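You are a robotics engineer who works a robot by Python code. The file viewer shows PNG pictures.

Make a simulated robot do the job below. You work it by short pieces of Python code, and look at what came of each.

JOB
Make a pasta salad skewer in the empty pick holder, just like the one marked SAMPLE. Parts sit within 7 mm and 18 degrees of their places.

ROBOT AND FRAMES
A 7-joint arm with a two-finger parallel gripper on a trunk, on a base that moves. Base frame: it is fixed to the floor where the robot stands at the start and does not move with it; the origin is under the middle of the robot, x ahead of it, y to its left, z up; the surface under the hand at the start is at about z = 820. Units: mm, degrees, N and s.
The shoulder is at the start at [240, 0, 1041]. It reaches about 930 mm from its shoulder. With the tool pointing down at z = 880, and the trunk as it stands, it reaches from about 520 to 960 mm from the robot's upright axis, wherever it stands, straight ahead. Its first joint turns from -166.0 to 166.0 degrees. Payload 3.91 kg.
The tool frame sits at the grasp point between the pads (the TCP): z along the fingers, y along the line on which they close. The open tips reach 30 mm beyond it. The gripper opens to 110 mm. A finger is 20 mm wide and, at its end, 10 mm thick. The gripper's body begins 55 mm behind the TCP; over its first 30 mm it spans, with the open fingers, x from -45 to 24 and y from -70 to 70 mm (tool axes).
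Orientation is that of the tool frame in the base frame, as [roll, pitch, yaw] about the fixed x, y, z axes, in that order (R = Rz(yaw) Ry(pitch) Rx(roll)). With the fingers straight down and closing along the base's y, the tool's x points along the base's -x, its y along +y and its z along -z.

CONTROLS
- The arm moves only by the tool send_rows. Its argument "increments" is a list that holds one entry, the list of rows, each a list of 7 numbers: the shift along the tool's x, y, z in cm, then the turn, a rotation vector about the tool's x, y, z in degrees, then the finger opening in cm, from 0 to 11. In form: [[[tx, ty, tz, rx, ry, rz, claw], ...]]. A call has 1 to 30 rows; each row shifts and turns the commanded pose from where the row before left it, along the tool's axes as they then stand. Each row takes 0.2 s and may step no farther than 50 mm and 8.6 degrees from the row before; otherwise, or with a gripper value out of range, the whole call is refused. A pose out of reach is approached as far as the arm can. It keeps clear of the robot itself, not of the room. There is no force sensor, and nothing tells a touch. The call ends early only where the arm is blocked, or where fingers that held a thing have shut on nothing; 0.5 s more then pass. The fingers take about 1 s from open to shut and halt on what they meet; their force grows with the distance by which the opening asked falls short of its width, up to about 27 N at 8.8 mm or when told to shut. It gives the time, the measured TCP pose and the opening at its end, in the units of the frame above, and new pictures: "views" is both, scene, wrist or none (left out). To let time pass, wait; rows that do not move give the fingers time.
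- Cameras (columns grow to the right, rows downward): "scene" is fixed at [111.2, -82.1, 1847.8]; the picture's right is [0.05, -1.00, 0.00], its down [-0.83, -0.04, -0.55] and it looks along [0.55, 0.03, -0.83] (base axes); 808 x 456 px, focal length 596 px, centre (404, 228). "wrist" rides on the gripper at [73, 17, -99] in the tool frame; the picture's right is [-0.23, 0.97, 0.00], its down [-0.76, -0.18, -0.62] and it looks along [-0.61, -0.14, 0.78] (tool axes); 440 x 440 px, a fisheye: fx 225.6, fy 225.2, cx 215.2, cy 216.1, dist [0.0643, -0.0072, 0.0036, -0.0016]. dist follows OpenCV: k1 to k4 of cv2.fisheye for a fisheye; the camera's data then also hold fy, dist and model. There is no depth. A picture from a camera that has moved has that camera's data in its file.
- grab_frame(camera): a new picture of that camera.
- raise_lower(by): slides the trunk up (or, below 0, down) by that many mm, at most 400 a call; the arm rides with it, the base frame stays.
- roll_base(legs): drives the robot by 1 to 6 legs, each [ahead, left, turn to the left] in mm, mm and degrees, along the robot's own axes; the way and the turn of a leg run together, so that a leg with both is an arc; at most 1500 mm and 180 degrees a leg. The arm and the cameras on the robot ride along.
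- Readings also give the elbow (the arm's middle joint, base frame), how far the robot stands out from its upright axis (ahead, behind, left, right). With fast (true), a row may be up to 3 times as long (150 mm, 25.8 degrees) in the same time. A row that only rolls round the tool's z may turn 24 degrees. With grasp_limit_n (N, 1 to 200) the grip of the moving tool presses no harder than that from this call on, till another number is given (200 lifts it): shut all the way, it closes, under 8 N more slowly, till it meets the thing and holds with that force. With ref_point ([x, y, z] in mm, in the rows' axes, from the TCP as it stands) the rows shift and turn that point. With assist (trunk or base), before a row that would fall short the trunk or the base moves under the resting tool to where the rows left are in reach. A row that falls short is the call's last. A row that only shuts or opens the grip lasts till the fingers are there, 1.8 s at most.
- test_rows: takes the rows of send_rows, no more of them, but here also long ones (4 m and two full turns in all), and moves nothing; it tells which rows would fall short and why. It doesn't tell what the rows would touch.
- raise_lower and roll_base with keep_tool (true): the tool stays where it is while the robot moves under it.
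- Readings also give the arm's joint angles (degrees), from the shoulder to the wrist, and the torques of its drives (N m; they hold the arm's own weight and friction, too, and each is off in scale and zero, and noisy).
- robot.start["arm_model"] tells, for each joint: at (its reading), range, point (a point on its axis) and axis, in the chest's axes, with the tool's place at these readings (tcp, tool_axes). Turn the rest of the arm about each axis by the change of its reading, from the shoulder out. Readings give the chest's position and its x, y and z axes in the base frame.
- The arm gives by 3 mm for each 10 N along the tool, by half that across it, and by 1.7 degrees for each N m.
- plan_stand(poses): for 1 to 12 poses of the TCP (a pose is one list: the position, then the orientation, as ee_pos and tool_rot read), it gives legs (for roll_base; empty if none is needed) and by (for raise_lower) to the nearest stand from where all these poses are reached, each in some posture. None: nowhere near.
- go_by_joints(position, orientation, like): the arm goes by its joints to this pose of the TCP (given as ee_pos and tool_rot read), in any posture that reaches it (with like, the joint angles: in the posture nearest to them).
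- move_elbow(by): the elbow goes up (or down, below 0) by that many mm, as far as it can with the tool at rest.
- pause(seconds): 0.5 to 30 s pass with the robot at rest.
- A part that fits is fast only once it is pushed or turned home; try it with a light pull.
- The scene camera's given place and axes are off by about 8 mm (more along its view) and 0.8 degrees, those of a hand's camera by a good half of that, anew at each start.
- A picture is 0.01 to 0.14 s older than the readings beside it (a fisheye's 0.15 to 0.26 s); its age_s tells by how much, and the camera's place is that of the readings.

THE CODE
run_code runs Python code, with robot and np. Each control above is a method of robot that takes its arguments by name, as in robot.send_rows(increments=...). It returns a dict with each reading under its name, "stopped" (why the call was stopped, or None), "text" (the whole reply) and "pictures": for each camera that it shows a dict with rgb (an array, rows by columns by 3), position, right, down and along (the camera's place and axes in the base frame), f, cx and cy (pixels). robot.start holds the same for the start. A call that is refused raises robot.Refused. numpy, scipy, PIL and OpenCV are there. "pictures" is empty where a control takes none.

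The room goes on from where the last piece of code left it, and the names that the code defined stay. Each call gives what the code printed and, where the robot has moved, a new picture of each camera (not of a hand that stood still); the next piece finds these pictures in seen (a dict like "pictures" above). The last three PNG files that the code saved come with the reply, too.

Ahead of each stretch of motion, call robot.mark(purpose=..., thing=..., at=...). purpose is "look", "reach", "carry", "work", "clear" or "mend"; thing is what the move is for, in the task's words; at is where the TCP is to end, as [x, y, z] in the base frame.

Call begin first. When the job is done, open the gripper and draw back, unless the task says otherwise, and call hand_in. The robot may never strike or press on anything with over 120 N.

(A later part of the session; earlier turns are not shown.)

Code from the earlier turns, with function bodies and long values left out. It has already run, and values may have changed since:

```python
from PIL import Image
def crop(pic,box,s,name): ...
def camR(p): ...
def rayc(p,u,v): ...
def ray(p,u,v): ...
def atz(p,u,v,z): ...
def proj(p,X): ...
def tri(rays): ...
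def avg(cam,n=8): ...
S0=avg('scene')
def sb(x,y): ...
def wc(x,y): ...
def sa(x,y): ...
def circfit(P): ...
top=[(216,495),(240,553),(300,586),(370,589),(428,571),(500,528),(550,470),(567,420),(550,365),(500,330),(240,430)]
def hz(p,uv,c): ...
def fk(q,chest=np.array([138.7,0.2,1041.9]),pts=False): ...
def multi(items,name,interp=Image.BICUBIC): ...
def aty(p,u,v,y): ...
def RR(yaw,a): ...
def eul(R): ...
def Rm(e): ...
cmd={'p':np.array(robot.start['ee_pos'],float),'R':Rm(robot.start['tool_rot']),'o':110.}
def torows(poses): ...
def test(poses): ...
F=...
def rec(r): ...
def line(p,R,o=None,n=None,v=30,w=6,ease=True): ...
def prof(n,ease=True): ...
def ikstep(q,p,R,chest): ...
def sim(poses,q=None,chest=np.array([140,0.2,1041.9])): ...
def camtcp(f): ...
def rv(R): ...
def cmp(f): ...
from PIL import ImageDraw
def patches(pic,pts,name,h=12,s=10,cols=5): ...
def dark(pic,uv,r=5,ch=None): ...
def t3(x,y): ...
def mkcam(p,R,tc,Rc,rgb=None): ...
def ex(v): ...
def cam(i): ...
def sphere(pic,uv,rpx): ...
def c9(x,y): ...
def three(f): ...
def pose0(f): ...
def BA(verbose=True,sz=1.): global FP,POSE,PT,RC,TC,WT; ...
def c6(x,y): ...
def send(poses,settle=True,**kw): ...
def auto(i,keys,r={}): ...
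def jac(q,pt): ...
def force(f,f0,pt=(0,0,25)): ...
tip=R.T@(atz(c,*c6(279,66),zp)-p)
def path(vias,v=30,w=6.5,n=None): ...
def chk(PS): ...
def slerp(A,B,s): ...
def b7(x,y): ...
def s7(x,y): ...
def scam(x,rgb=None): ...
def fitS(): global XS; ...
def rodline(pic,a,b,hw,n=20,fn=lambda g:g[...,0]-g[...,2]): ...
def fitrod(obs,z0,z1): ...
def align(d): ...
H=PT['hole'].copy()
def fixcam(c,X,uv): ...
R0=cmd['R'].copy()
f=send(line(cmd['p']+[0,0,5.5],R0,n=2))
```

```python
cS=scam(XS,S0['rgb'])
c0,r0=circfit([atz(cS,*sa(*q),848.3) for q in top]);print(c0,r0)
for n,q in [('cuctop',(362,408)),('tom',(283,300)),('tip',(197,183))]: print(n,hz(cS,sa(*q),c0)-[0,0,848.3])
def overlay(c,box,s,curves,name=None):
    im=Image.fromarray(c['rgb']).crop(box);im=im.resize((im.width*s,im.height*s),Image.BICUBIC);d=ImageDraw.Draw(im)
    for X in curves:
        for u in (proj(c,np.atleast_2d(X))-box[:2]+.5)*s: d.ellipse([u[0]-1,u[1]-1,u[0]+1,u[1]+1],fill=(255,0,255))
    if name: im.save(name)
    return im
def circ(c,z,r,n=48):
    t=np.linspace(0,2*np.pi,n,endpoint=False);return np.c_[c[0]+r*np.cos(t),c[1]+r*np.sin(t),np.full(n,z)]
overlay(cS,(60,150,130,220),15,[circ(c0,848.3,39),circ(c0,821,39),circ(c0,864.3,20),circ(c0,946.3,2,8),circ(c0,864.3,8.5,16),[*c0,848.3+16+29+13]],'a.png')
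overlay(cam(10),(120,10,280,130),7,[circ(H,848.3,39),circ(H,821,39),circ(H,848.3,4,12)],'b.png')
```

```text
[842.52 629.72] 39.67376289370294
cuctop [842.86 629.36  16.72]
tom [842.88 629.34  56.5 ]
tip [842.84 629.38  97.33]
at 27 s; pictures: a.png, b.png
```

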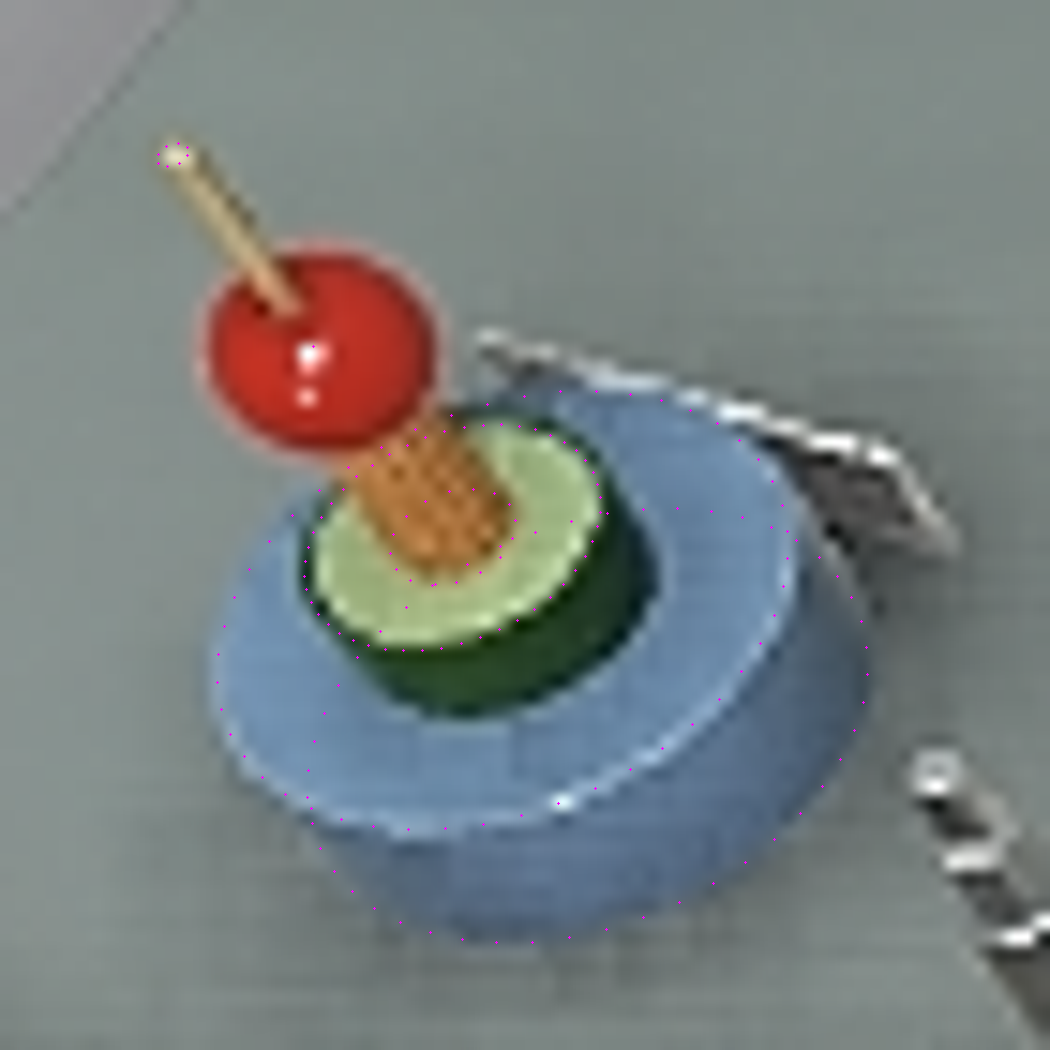

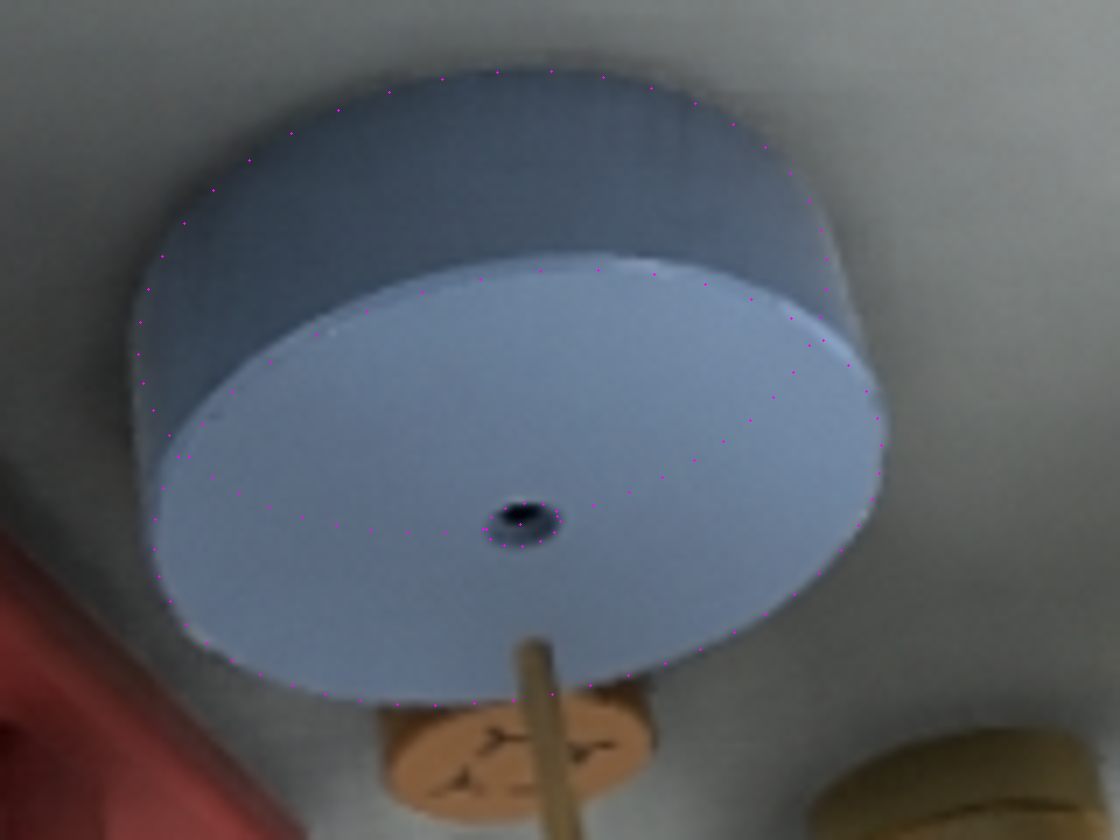

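```python
p0=cmd['p'].copy()+[.5,.3,0]
f=send([(p0+[0,0,z],R0,0) for z in(4,8,8,4,1,-1.5,-4,-6.5,-8.5)]);cmp(f);force(f,F[12],tip)
multi([(F[14]['w'],(160,90,240,190),8),(f['w'],(160,90,240,190),8)],'a.png')
```

```text
F 16 t 29.8 stop None p [638.1  -6.5 901.5] err [-0.74  0.23 -2.88] rerr [-0.23  0.15 -0.08] open 2.4
   q [-36.1, 114.5, 104.3, 125.9, 94.0, 110.8, 20.5] tq [-0.46, 15.18, -7.11, -2.1, 0.42, 1.31, 0.06] elbow [529.6, 165.6, 1184.2] chest [141.1, -1.3, 1041.2] cam [ 73.12  17.49 -98.45]
ee [-0.74  0.23 -2.88] [-0.23  0.15 -0.08] cam [-0.98  0.63 -3.17] [-0.2   0.01 -0.14] fk [-0.97 -0.22 -2.83] [-0.29  0.15 -0.01]
ext force [ 0.04 -0.35 -3.35] res [ 0.02 -0.25 -0.06  0.01  0.    0.03 -0.04]
at 30 s; pictures: scene, wrist, a.png
```

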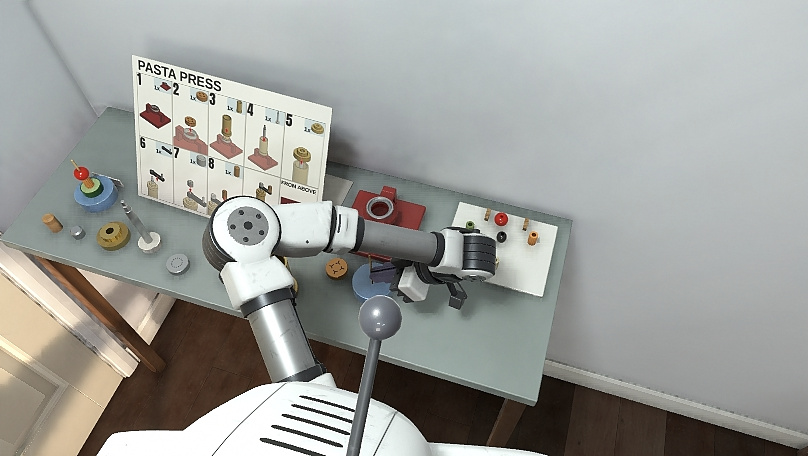

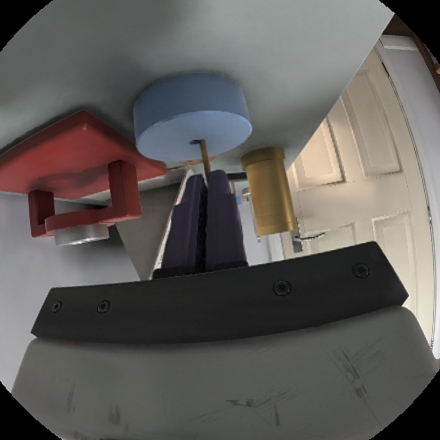

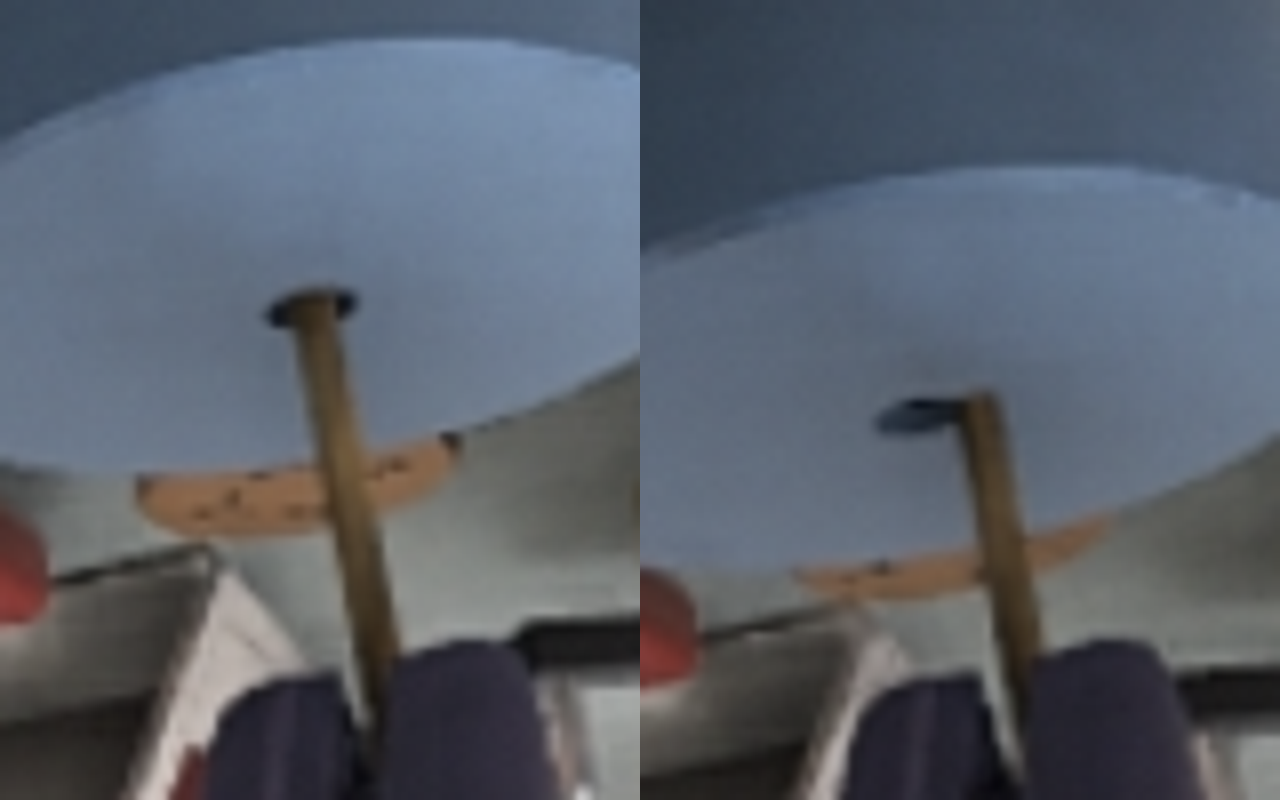

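```python
w2=robot.grab_frame(camera='wrist')['pictures']['wrist'];s2=robot.grab_frame(camera='scene')['pictures']['scene']
c=cam(16);c['rgb']=w2['rgb']
overlay(c,(120,60,280,190),7,[circ(H,848.3,39.5),circ(H,821,39.5),circ(H,848.3,4,12)],'b.png')
multi([(F[15]['s'],(320,235,420,315),7),(s2,(320,235,420,315),7)],'a.png')
overlay(cam(15),(120,50,280,180),7,[circ(H,848.3,39.5),circ(H,821,39.5),circ(H,848.3,4,12)],'c.png')
```

```text
at 33 s; pictures: b.png, a.png, c.png
```

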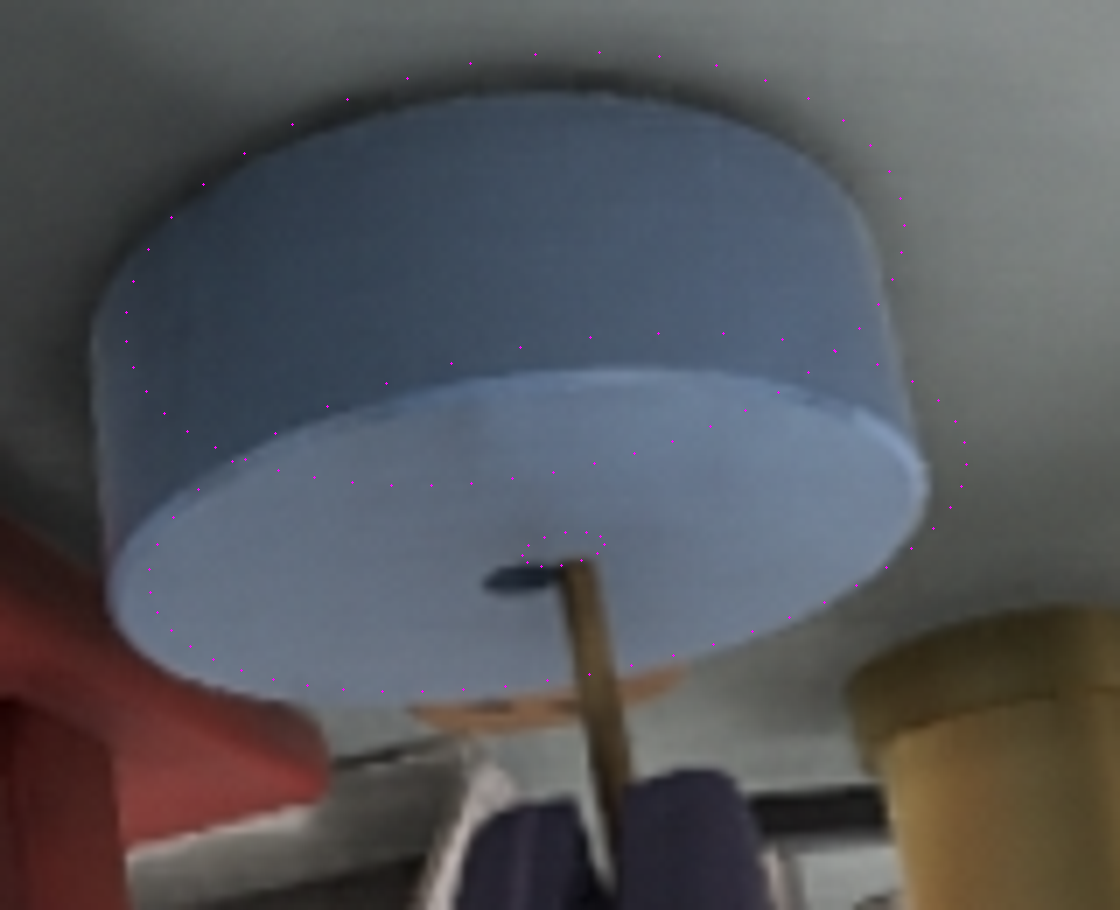

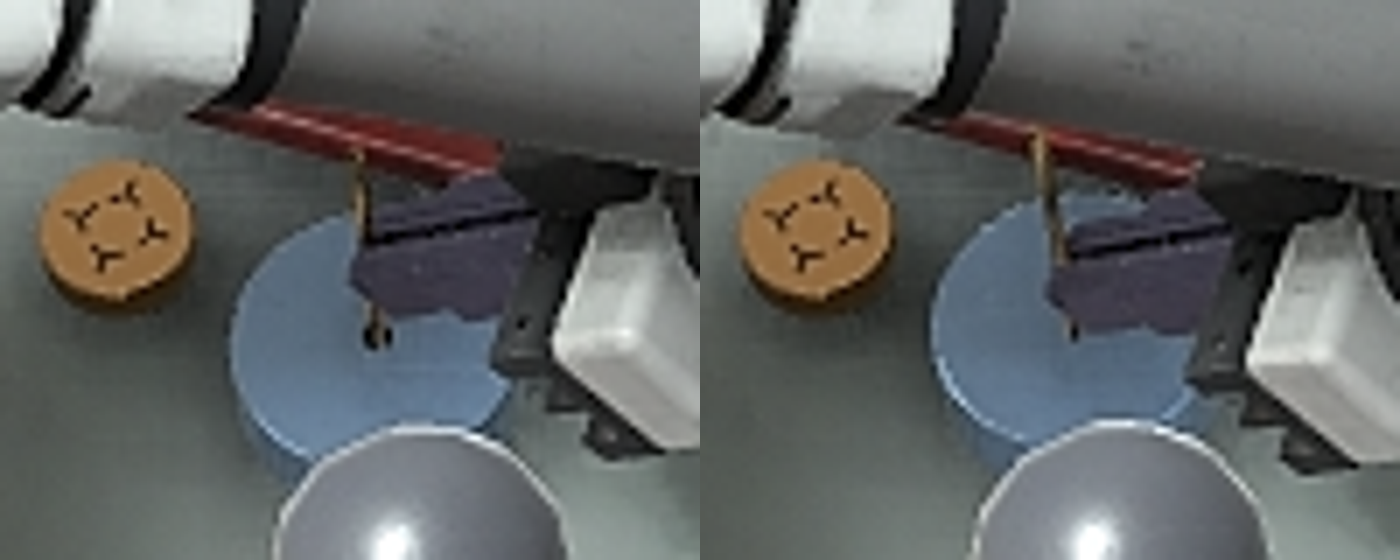

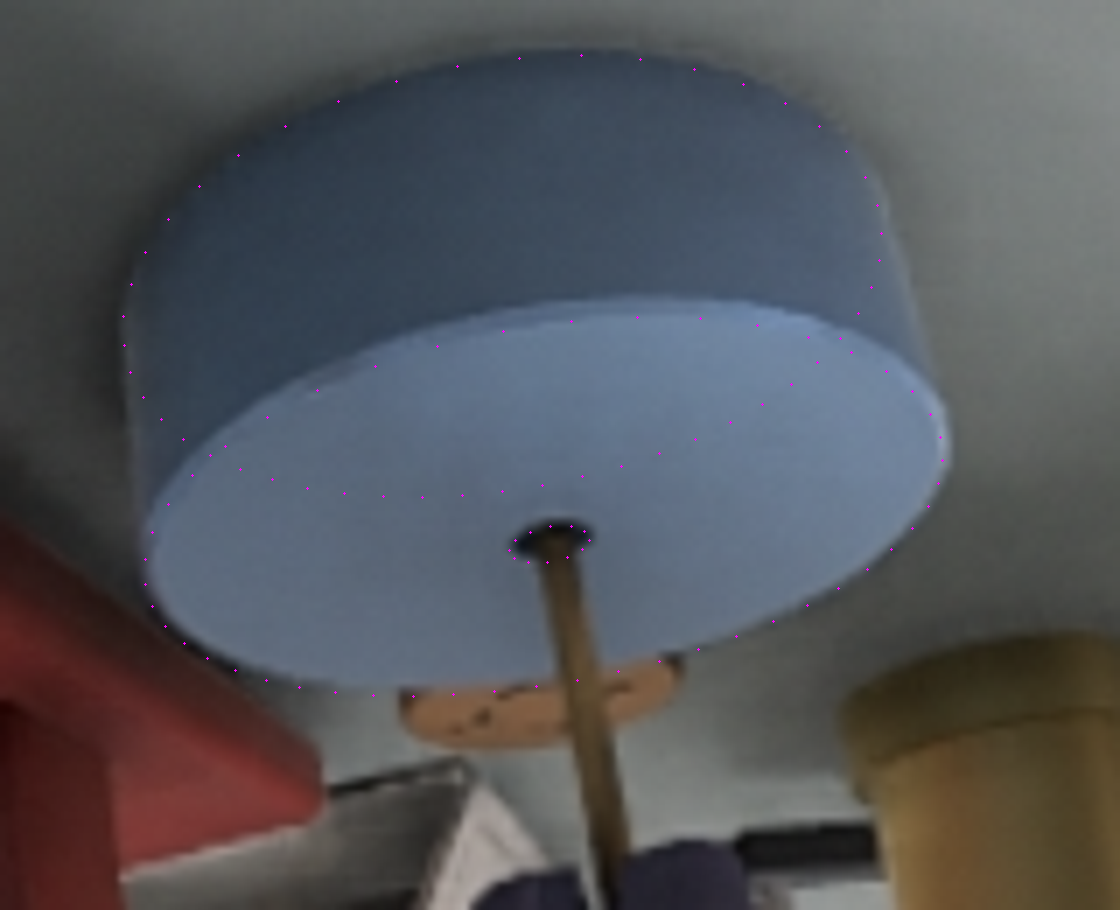

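```python
for k in range(3):
    f=rec(robot.pause(seconds=0.5));force(f,F[12],tip)
multi([(F[i]['w'],(175,120,225,185),7) for i in(16,17,18,19)],'a.png')
multi([(F[i]['s'],(345,240,395,305),7) for i in(16,17,18,19)],'b.png')
```

```text
F 17 t 36.0 stop None p [637.9  -6.9 901.9] err [-0.94 -0.17 -2.48] rerr [-0.21  0.22 -0.  ] open 2.4
   q [-36.0, 114.5, 104.3, 125.9, 93.9, 110.9, 20.5] tq [-0.04, 15.17, -7.0, -1.87, 0.36, 1.17, 0.08] elbow [529.6, 165.6, 1184.2] chest [141.1, -1.4, 1041.3] cam [ 72.61  17.65 -98.45]
ext force [ 0.33  0.14 -3.1 ] res [ 0.25 -0.06  0.12  0.12  0.04  0.03 -0.02]
F 18 t 36.8 stop None p [638.   -6.8 901.9] err [-0.84 -0.07 -2.48] rerr [-0.03  0.1   0.02] open 2.9
   q [-36.0, 114.5, 104.3, 125.9, 94.0, 110.9, 20.5] tq [0.16, 15.36, -6.24, -2.28, 0.59, 0.68, 0.02] elbow [529.6, 165.6, 1184.2] chest [141.1, -1.4, 1041.3] cam [ 72.33  17.83 -98.96]
ext force [-1.29 -0.16 -0.56] res [ 0.54  0.66  0.47 -0.01 -0.02 -0.03 -0.02]
F 19 t 37.7 stop None p [638.1  -6.8 901.7] err [-0.74 -0.07 -2.68] rerr [-0.23  0.15 -0.18] open 2.4
   q [-36.0, 114.5, 104.3, 125.9, 94.0, 110.8, 20.5] tq [-0.24, 15.71, -7.29, -1.59, 0.46, 1.14, 0.08] elbow [529.6, 165.6, 1184.2] chest [141.1, -1.4, 1041.3] cam [ 72.6   17.48 -98.47]
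ext force [ 0.35  0.54 -3.71] res [-0.11  0.33  0.08  0.43  0.11 -0.02 -0.02]
at 38 s; pictures: scene, wrist, a.png, b.png
```

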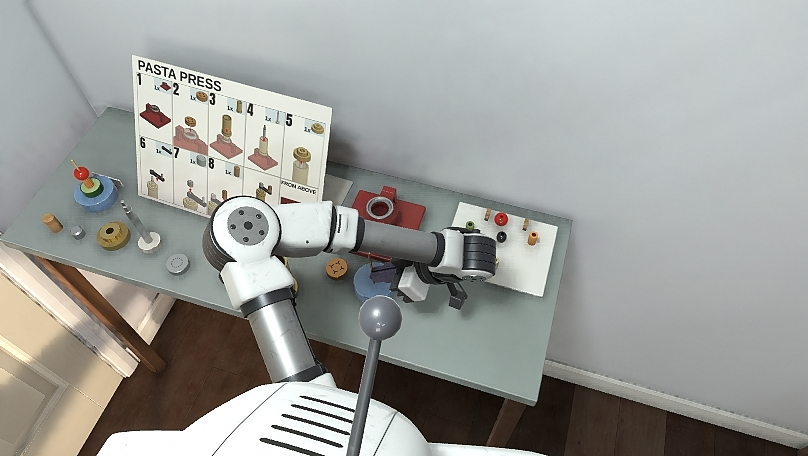

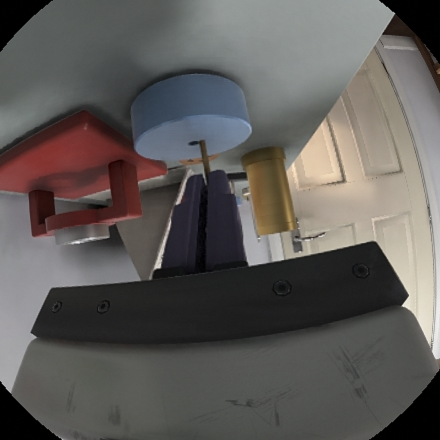

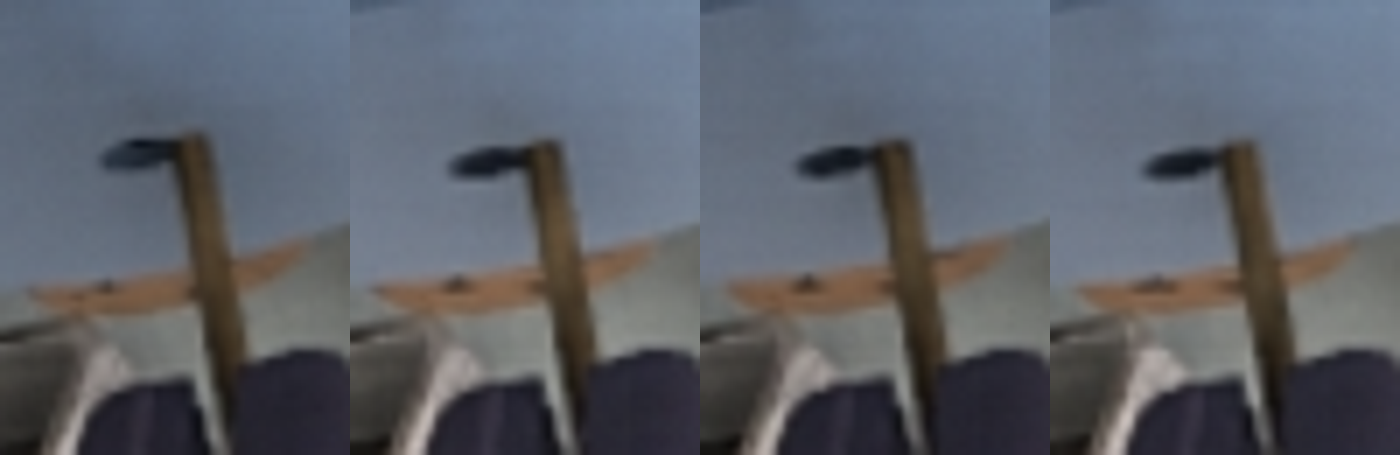

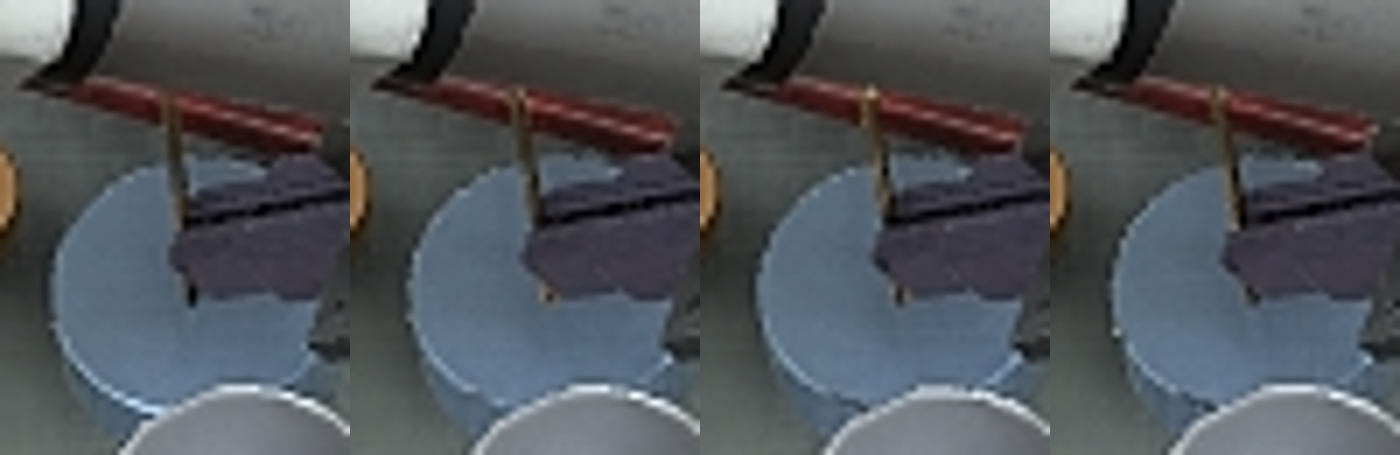

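```python
robot.mark(purpose='mend',thing='pick',at=[float(v) for v in cmd['p']+[0,0,-6]])
f=send(line(cmd['p']+[0,0,-6],R0,n=4));force(f,F[12],tip)
c=cam(-1)
overlay(c,(120,60,280,190),7,[circ(H,848.3,39.5),circ(H,821,39.5),circ(H,848.3,4,12)],'b.png')
multi([(F[19]['s'],(320,235,420,315),7),(f['s'],(320,235,420,315),7)],'a.png')
```

```text
F 20 t 39.7 stop None p [637.7  -8.1 897.1] err [-1.14 -1.37 -1.28] rerr [-0.11  0.19 -0.  ] open 2.8
   q [-35.9, 113.5, 104.6, 125.9, 94.7, 111.3, 20.1] tq [-1.09, 14.57, -6.41, -1.63, 0.57, 0.86, 0.01] elbow [530.4, 167.9, 1179.3] chest [138.9, -0.3, 1040.7] cam [ 74.27  18.27 -97.48]
ext force [-0.77 -1.01 -0.16] res [-0.36 -0.02 -0.12  0.49  0.12  0.01 -0.06]
at 40 s; pictures: scene, wrist, b.png, a.png
```

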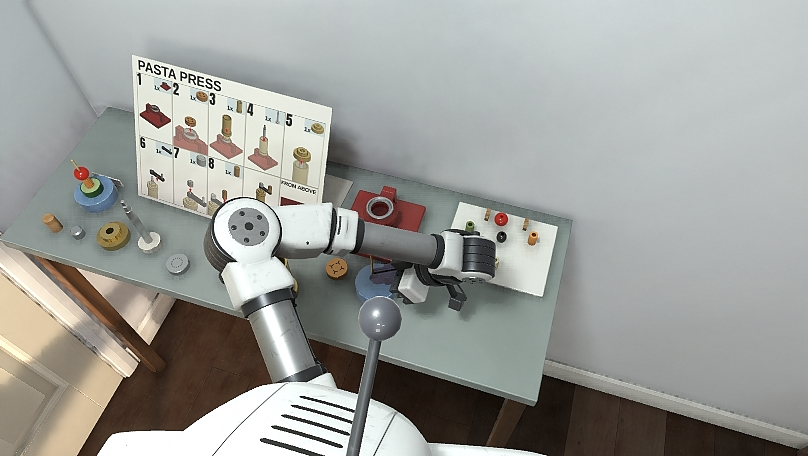

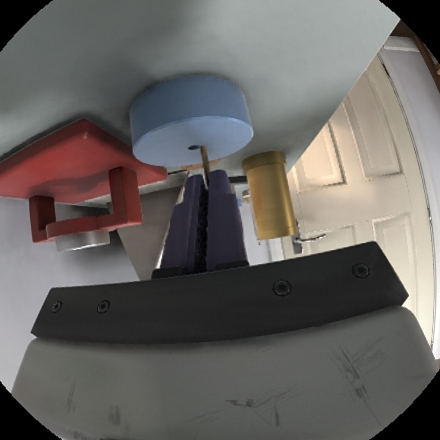

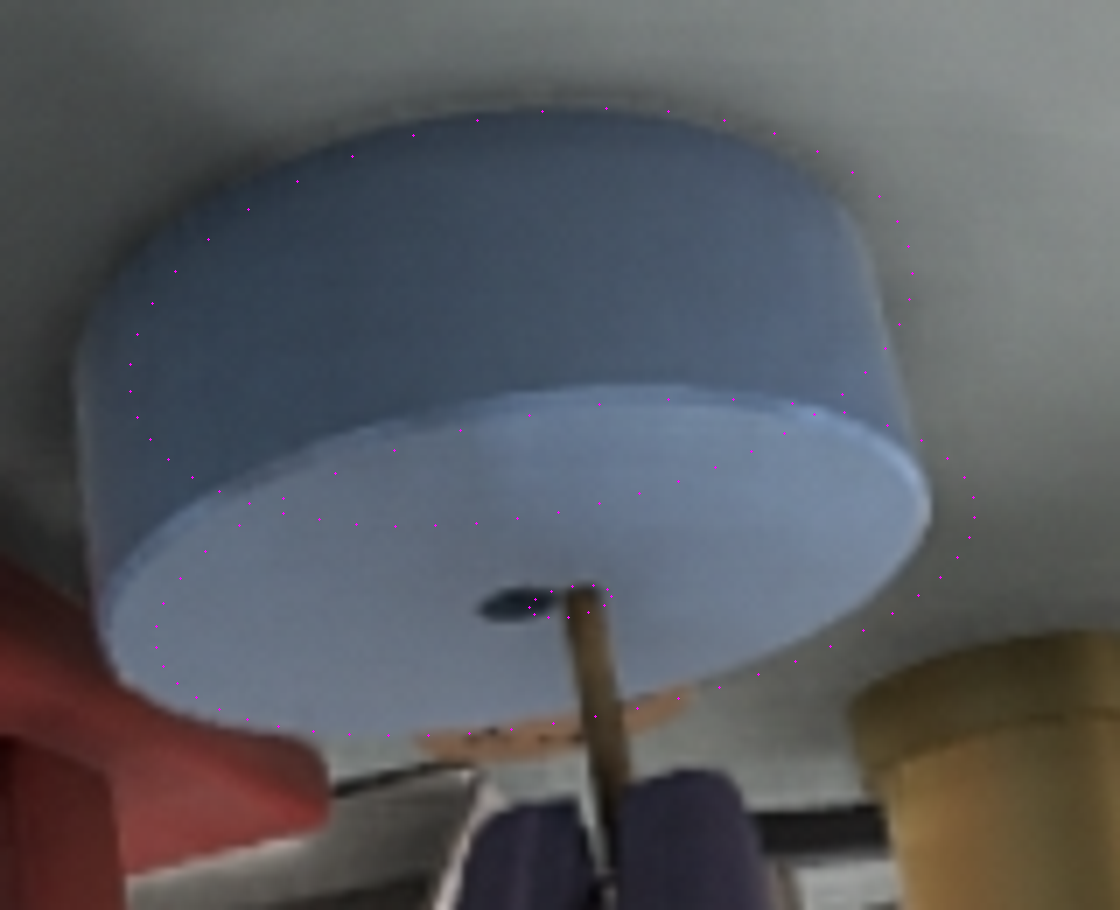

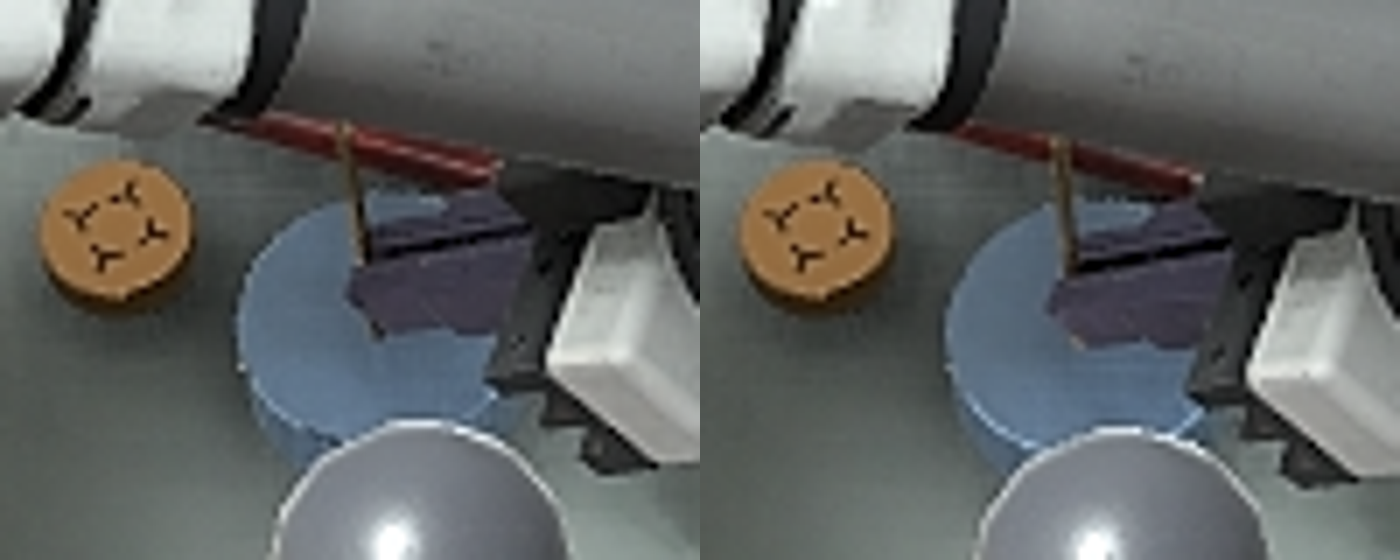

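```python
f=send([(cmd['p'],R0,14)],settle=False);force(f,F[12],tip)
f=rec(robot.pause(seconds=0.5))
multi([(F[i]['w'],(150,100,260,200),6) for i in(-2,-1)],'a.png')
multi([(F[i]['s'],(320,235,420,315),7) for i in(-2,-1)],'b.png')
```

```text
F 21 t 43.4 stop None p [637.1  -7.  897. ] err [-1.74 -0.27 -1.38] rerr [-0.11  0.19 -0.  ] open 14.4
   q [-35.9, 113.5, 104.5, 125.9, 94.8, 111.4, 20.2] tq [0.09, 14.78, -6.32, -1.39, 0.17, 0.61, 0.06] elbow [530.4, 167.9, 1179.3] chest [138.9, -0.2, 1040.8] cam [ 73.01  16.88 -98.77]
ext force [ 0.54  0.45 -0.43] res [ 0.26  0.53  0.33  0.32  0.06 -0.02 -0.05]
F 22 t 44.2 stop None p [637.   -7.  896.8] err [-1.84 -0.27 -1.58] rerr [-0.11  0.19 -0.  ] open 14.4
   q [-35.9, 113.5, 104.6, 125.9, 94.8, 111.4, 20.1] tq [-0.21, 14.23, -6.55, -1.27, 0.23, 0.59, 0.09] elbow [530.4, 167.9, 1179.3] chest [138.9, -0.2, 1040.7] cam [ 72.93  16.88 -98.84]
at 45 s; pictures: scene, wrist, a.png, b.png
```

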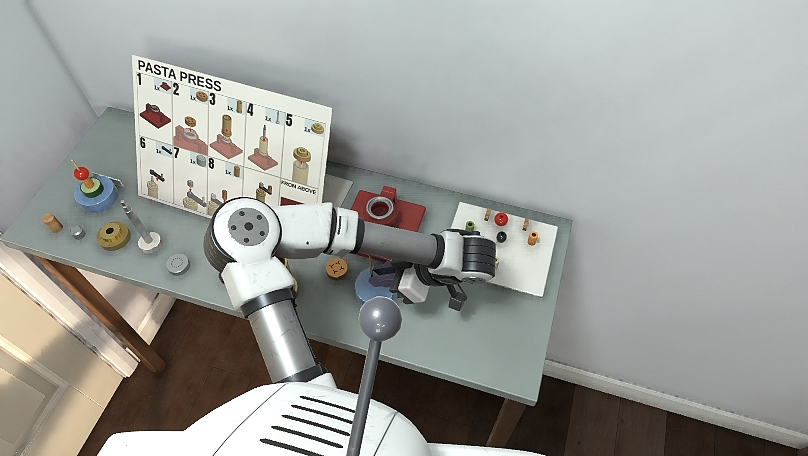

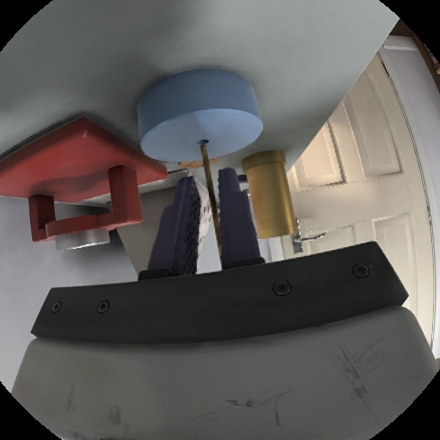

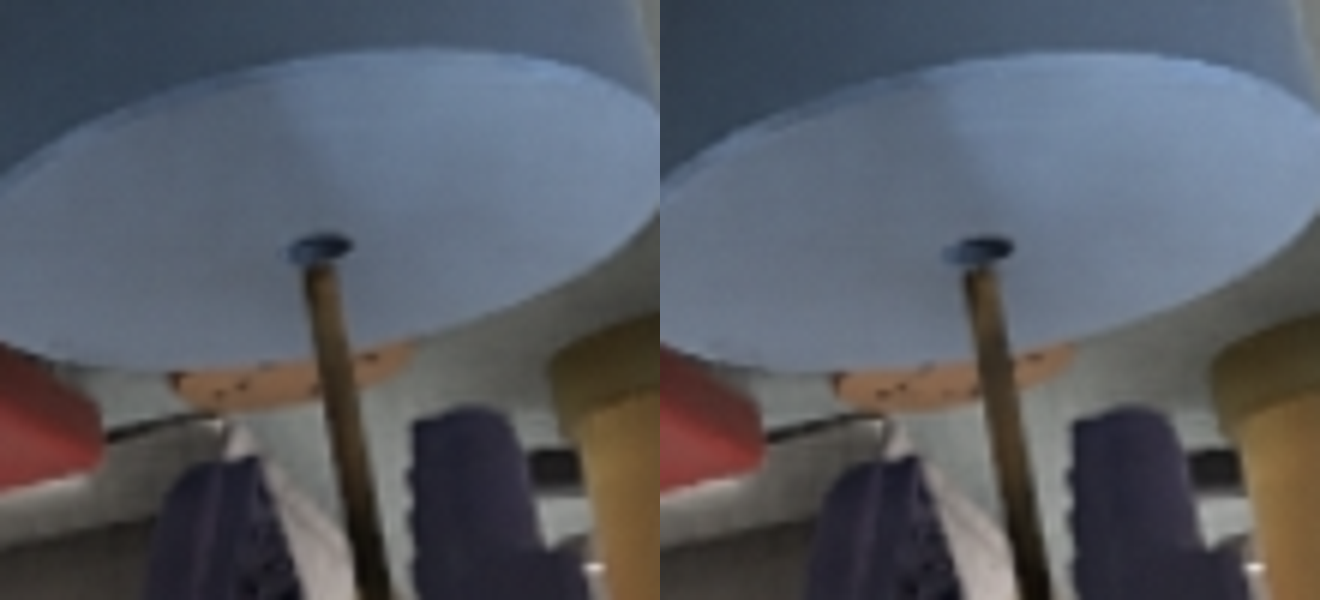

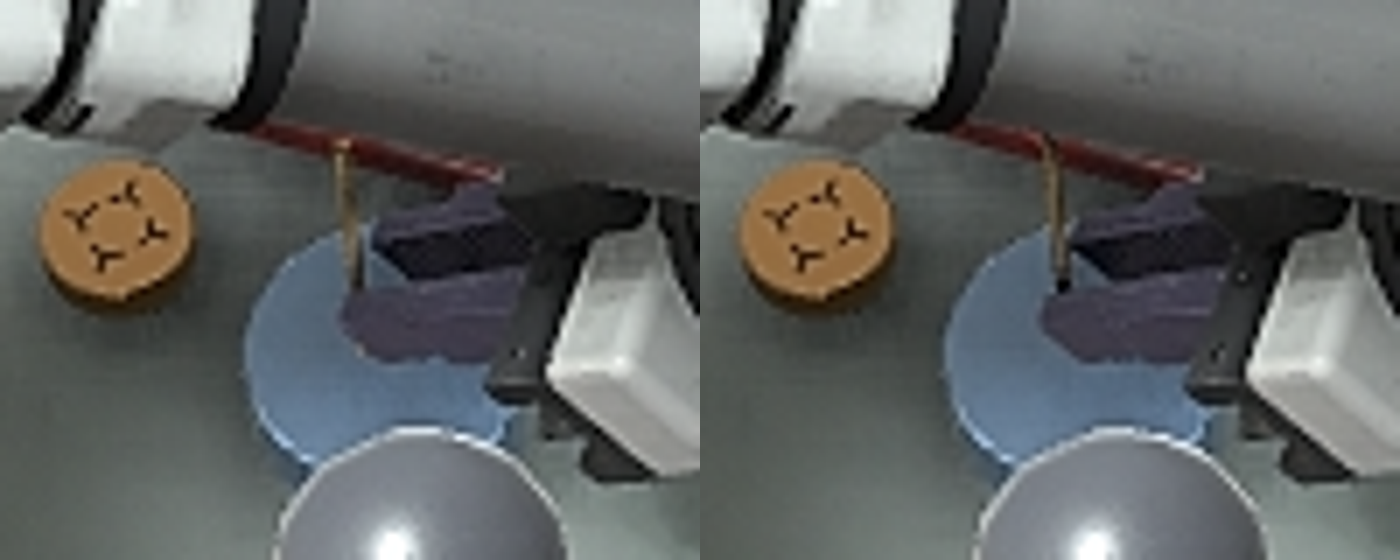

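```python
for k in range(4): f=rec(robot.pause(seconds=0.5))
multi([(F[i]['w'],(175,120,235,260),5) for i in(-5,-4,-3,-2,-1)],'a.png')
multi([(F[i]['s'],(350,245,395,305),7) for i in(-5,-4,-3,-2,-1)],'b.png')
```

```text
F 23 t 47.3 stop None p [637.   -7.  896.8] err [-1.84 -0.27 -1.58] rerr [-0.11  0.19 -0.  ] open 14.4
   q [-35.9, 113.5, 104.6, 125.9, 94.8, 111.4, 20.1] tq [-0.23, 14.6, -6.54, -1.48, 0.24, 0.61, 0.13] elbow [530.4, 167.9, 1179.3] chest [138.9, -0.2, 1040.7] cam [ 72.93  16.88 -98.84]
F 24 t 47.8 stop None p [637.   -7.  896.8] err [-1.84 -0.27 -1.58] rerr [-0.11  0.19 -0.  ] open 14.4
   q [-35.9, 113.5, 104.6, 125.9, 94.8, 111.4, 20.1] tq [-0.3, 14.52, -6.51, -1.44, 0.21, 0.59, 0.11] elbow [530.4, 167.9, 1179.3] chest [138.9, -0.2, 1040.7] cam [ 72.93  16.88 -98.84]
F 25 t 48.3 stop None p [637.   -7.  896.8] err [-1.84 -0.27 -1.58] rerr [-0.11  0.19 -0.  ] open 14.4
   q [-35.9, 113.5, 104.6, 125.9, 94.8, 111.4, 20.1] tq [-0.28, 14.48, -6.52, -1.35, 0.19, 0.59, 0.08] elbow [530.4, 167.9, 1179.3] chest [138.9, -0.2, 1040.7] cam [ 72.93  16.88 -98.84]
F 26 t 48.8 stop None p [637.   -7.  896.8] err [-1.84 -0.27 -1.58] rerr [-0.11  0.19 -0.  ] open 14.4
   q [-35.9, 113.5, 104.6, 125.9, 94.8, 111.4, 20.1] tq [-0.15, 14.51, -6.47, -1.65, 0.23, 0.57, 0.1] elbow [530.4, 167.9, 1179.3] chest [138.9, -0.2, 1040.7] cam [ 72.93  16.88 -98.84]
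at 49 s; pictures: scene, wrist, a.png, b.png
```

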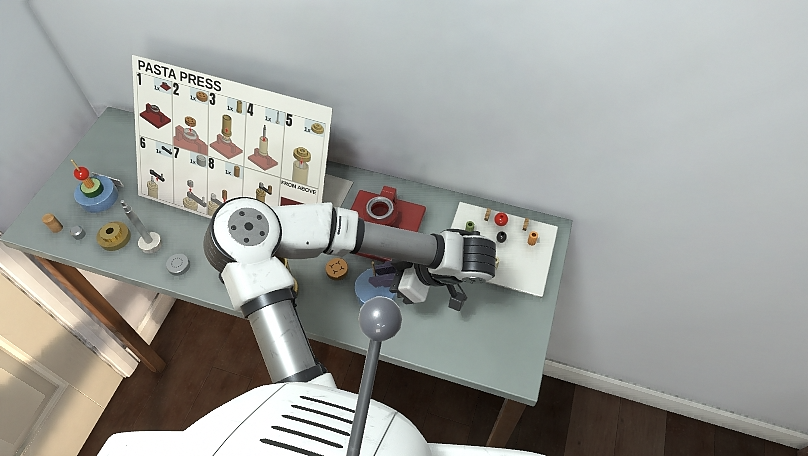

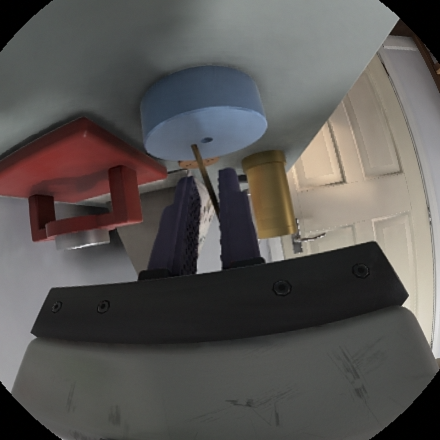

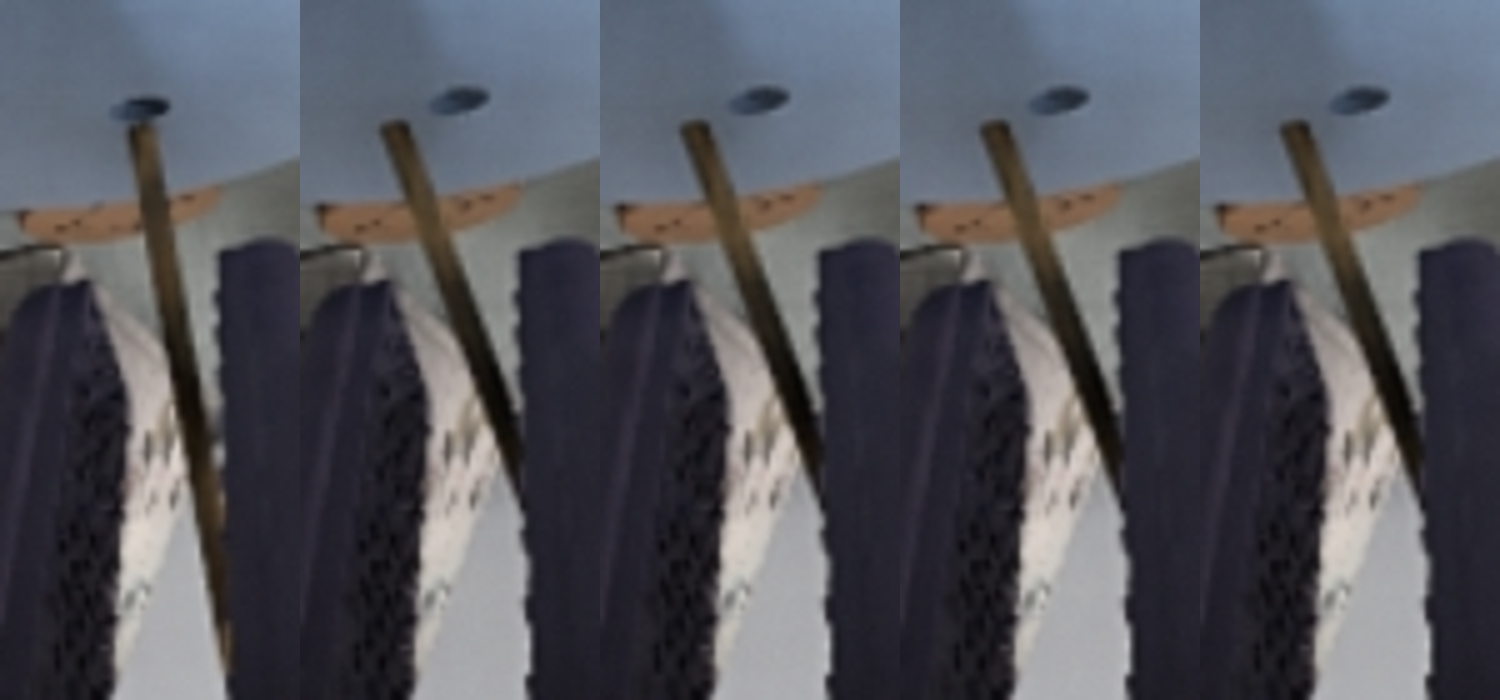

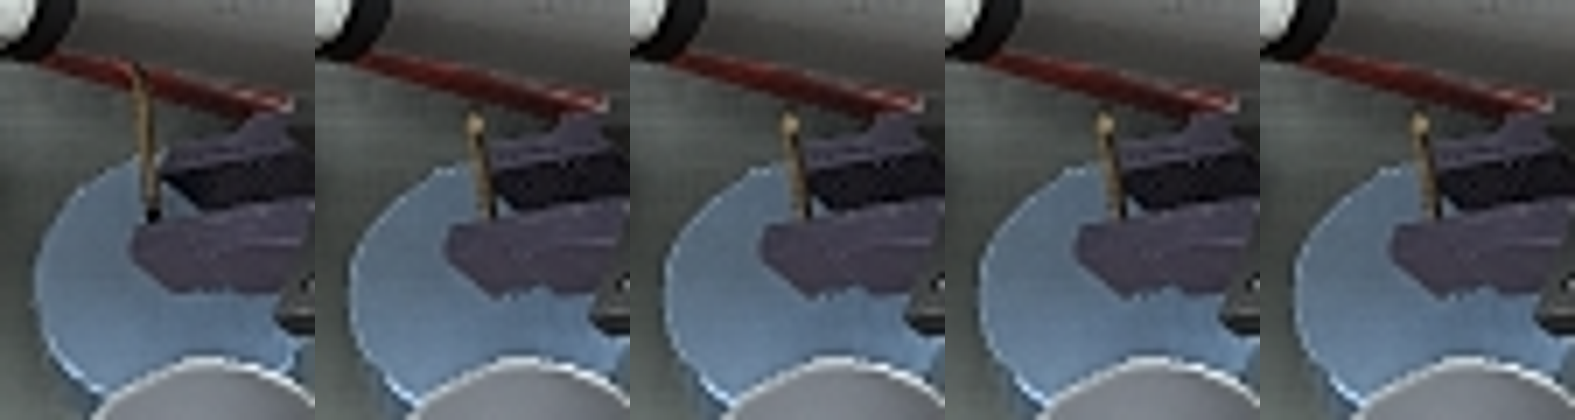

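```python
cw=cam(-1);cs=scam(XS,F[-1]['s']['rgb'])
def w5(x,y):return (175+(x-1200+.5)/5-.5,120+(y+.5)/5-.5)
Uw=rodline(cw,w5(1299,135),w5(1320,180),6,5)
Uw=np.r_[Uw,[w5(1335,220),w5(1380,345),w5(1408,425)]]
Us=rodline(cs,(372.4,262.5),(374.3,272.5),3,8,lambda g:g[...,0]-g[...,2])
a,b=fitrod([(cs,Us),(cw,Uw)],848.3,948.3);print(a,b)
d=(b-a)/np.linalg.norm(b-a)
def onrod(c,uv,a,d):
    o,r=ray(c,*uv);s=np.linalg.lstsq(np.c_[d,-r],o-a,rcond=None)[0];return s[0],a+s[0]*d
print('top',onrod(cs,(372.4,262.2),a,d),'entry',onrod(cw,w5(1295,124),a,d),atz(cw,*w5(1295,124),848.3))
Hn=atz(cw,*w5(1360,100),848.3);print('hole',Hn)
p,R=pose0(F[-1]);print(R.T@(a-p),R.T@d)
overlay(cw,(120,50,290,230),6,[circ(Hn,848.3,39.5),circ(Hn,821,39.5),circ(Hn,848.3,4,12),a+np.outer(np.arange(-20,100,5),d)],'b.png')
overlay(cs,(330,235,420,315),11,[circ(Hn,848.3,39.5),a+np.outer(np.arange(0,101,10),d)],'a.png')
```

```text
rms 0.2507927064148172
[648.94  13.54 848.3 ] [628.23  12.15 948.3 ]
top (np.float64(110.45209294410839), array([626.54,  12.04, 956.45])) entry (np.float64(-0.28463654765233254), array([649.  ,  13.54, 848.02])) [648.42  12.88 848.3 ]
hole [638.55  12.45 848.3 ]
[21.69 -5.54 48.9 ] [-0.7   0.19 -0.69]
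at 49 s; pictures: b.png, a.png
```

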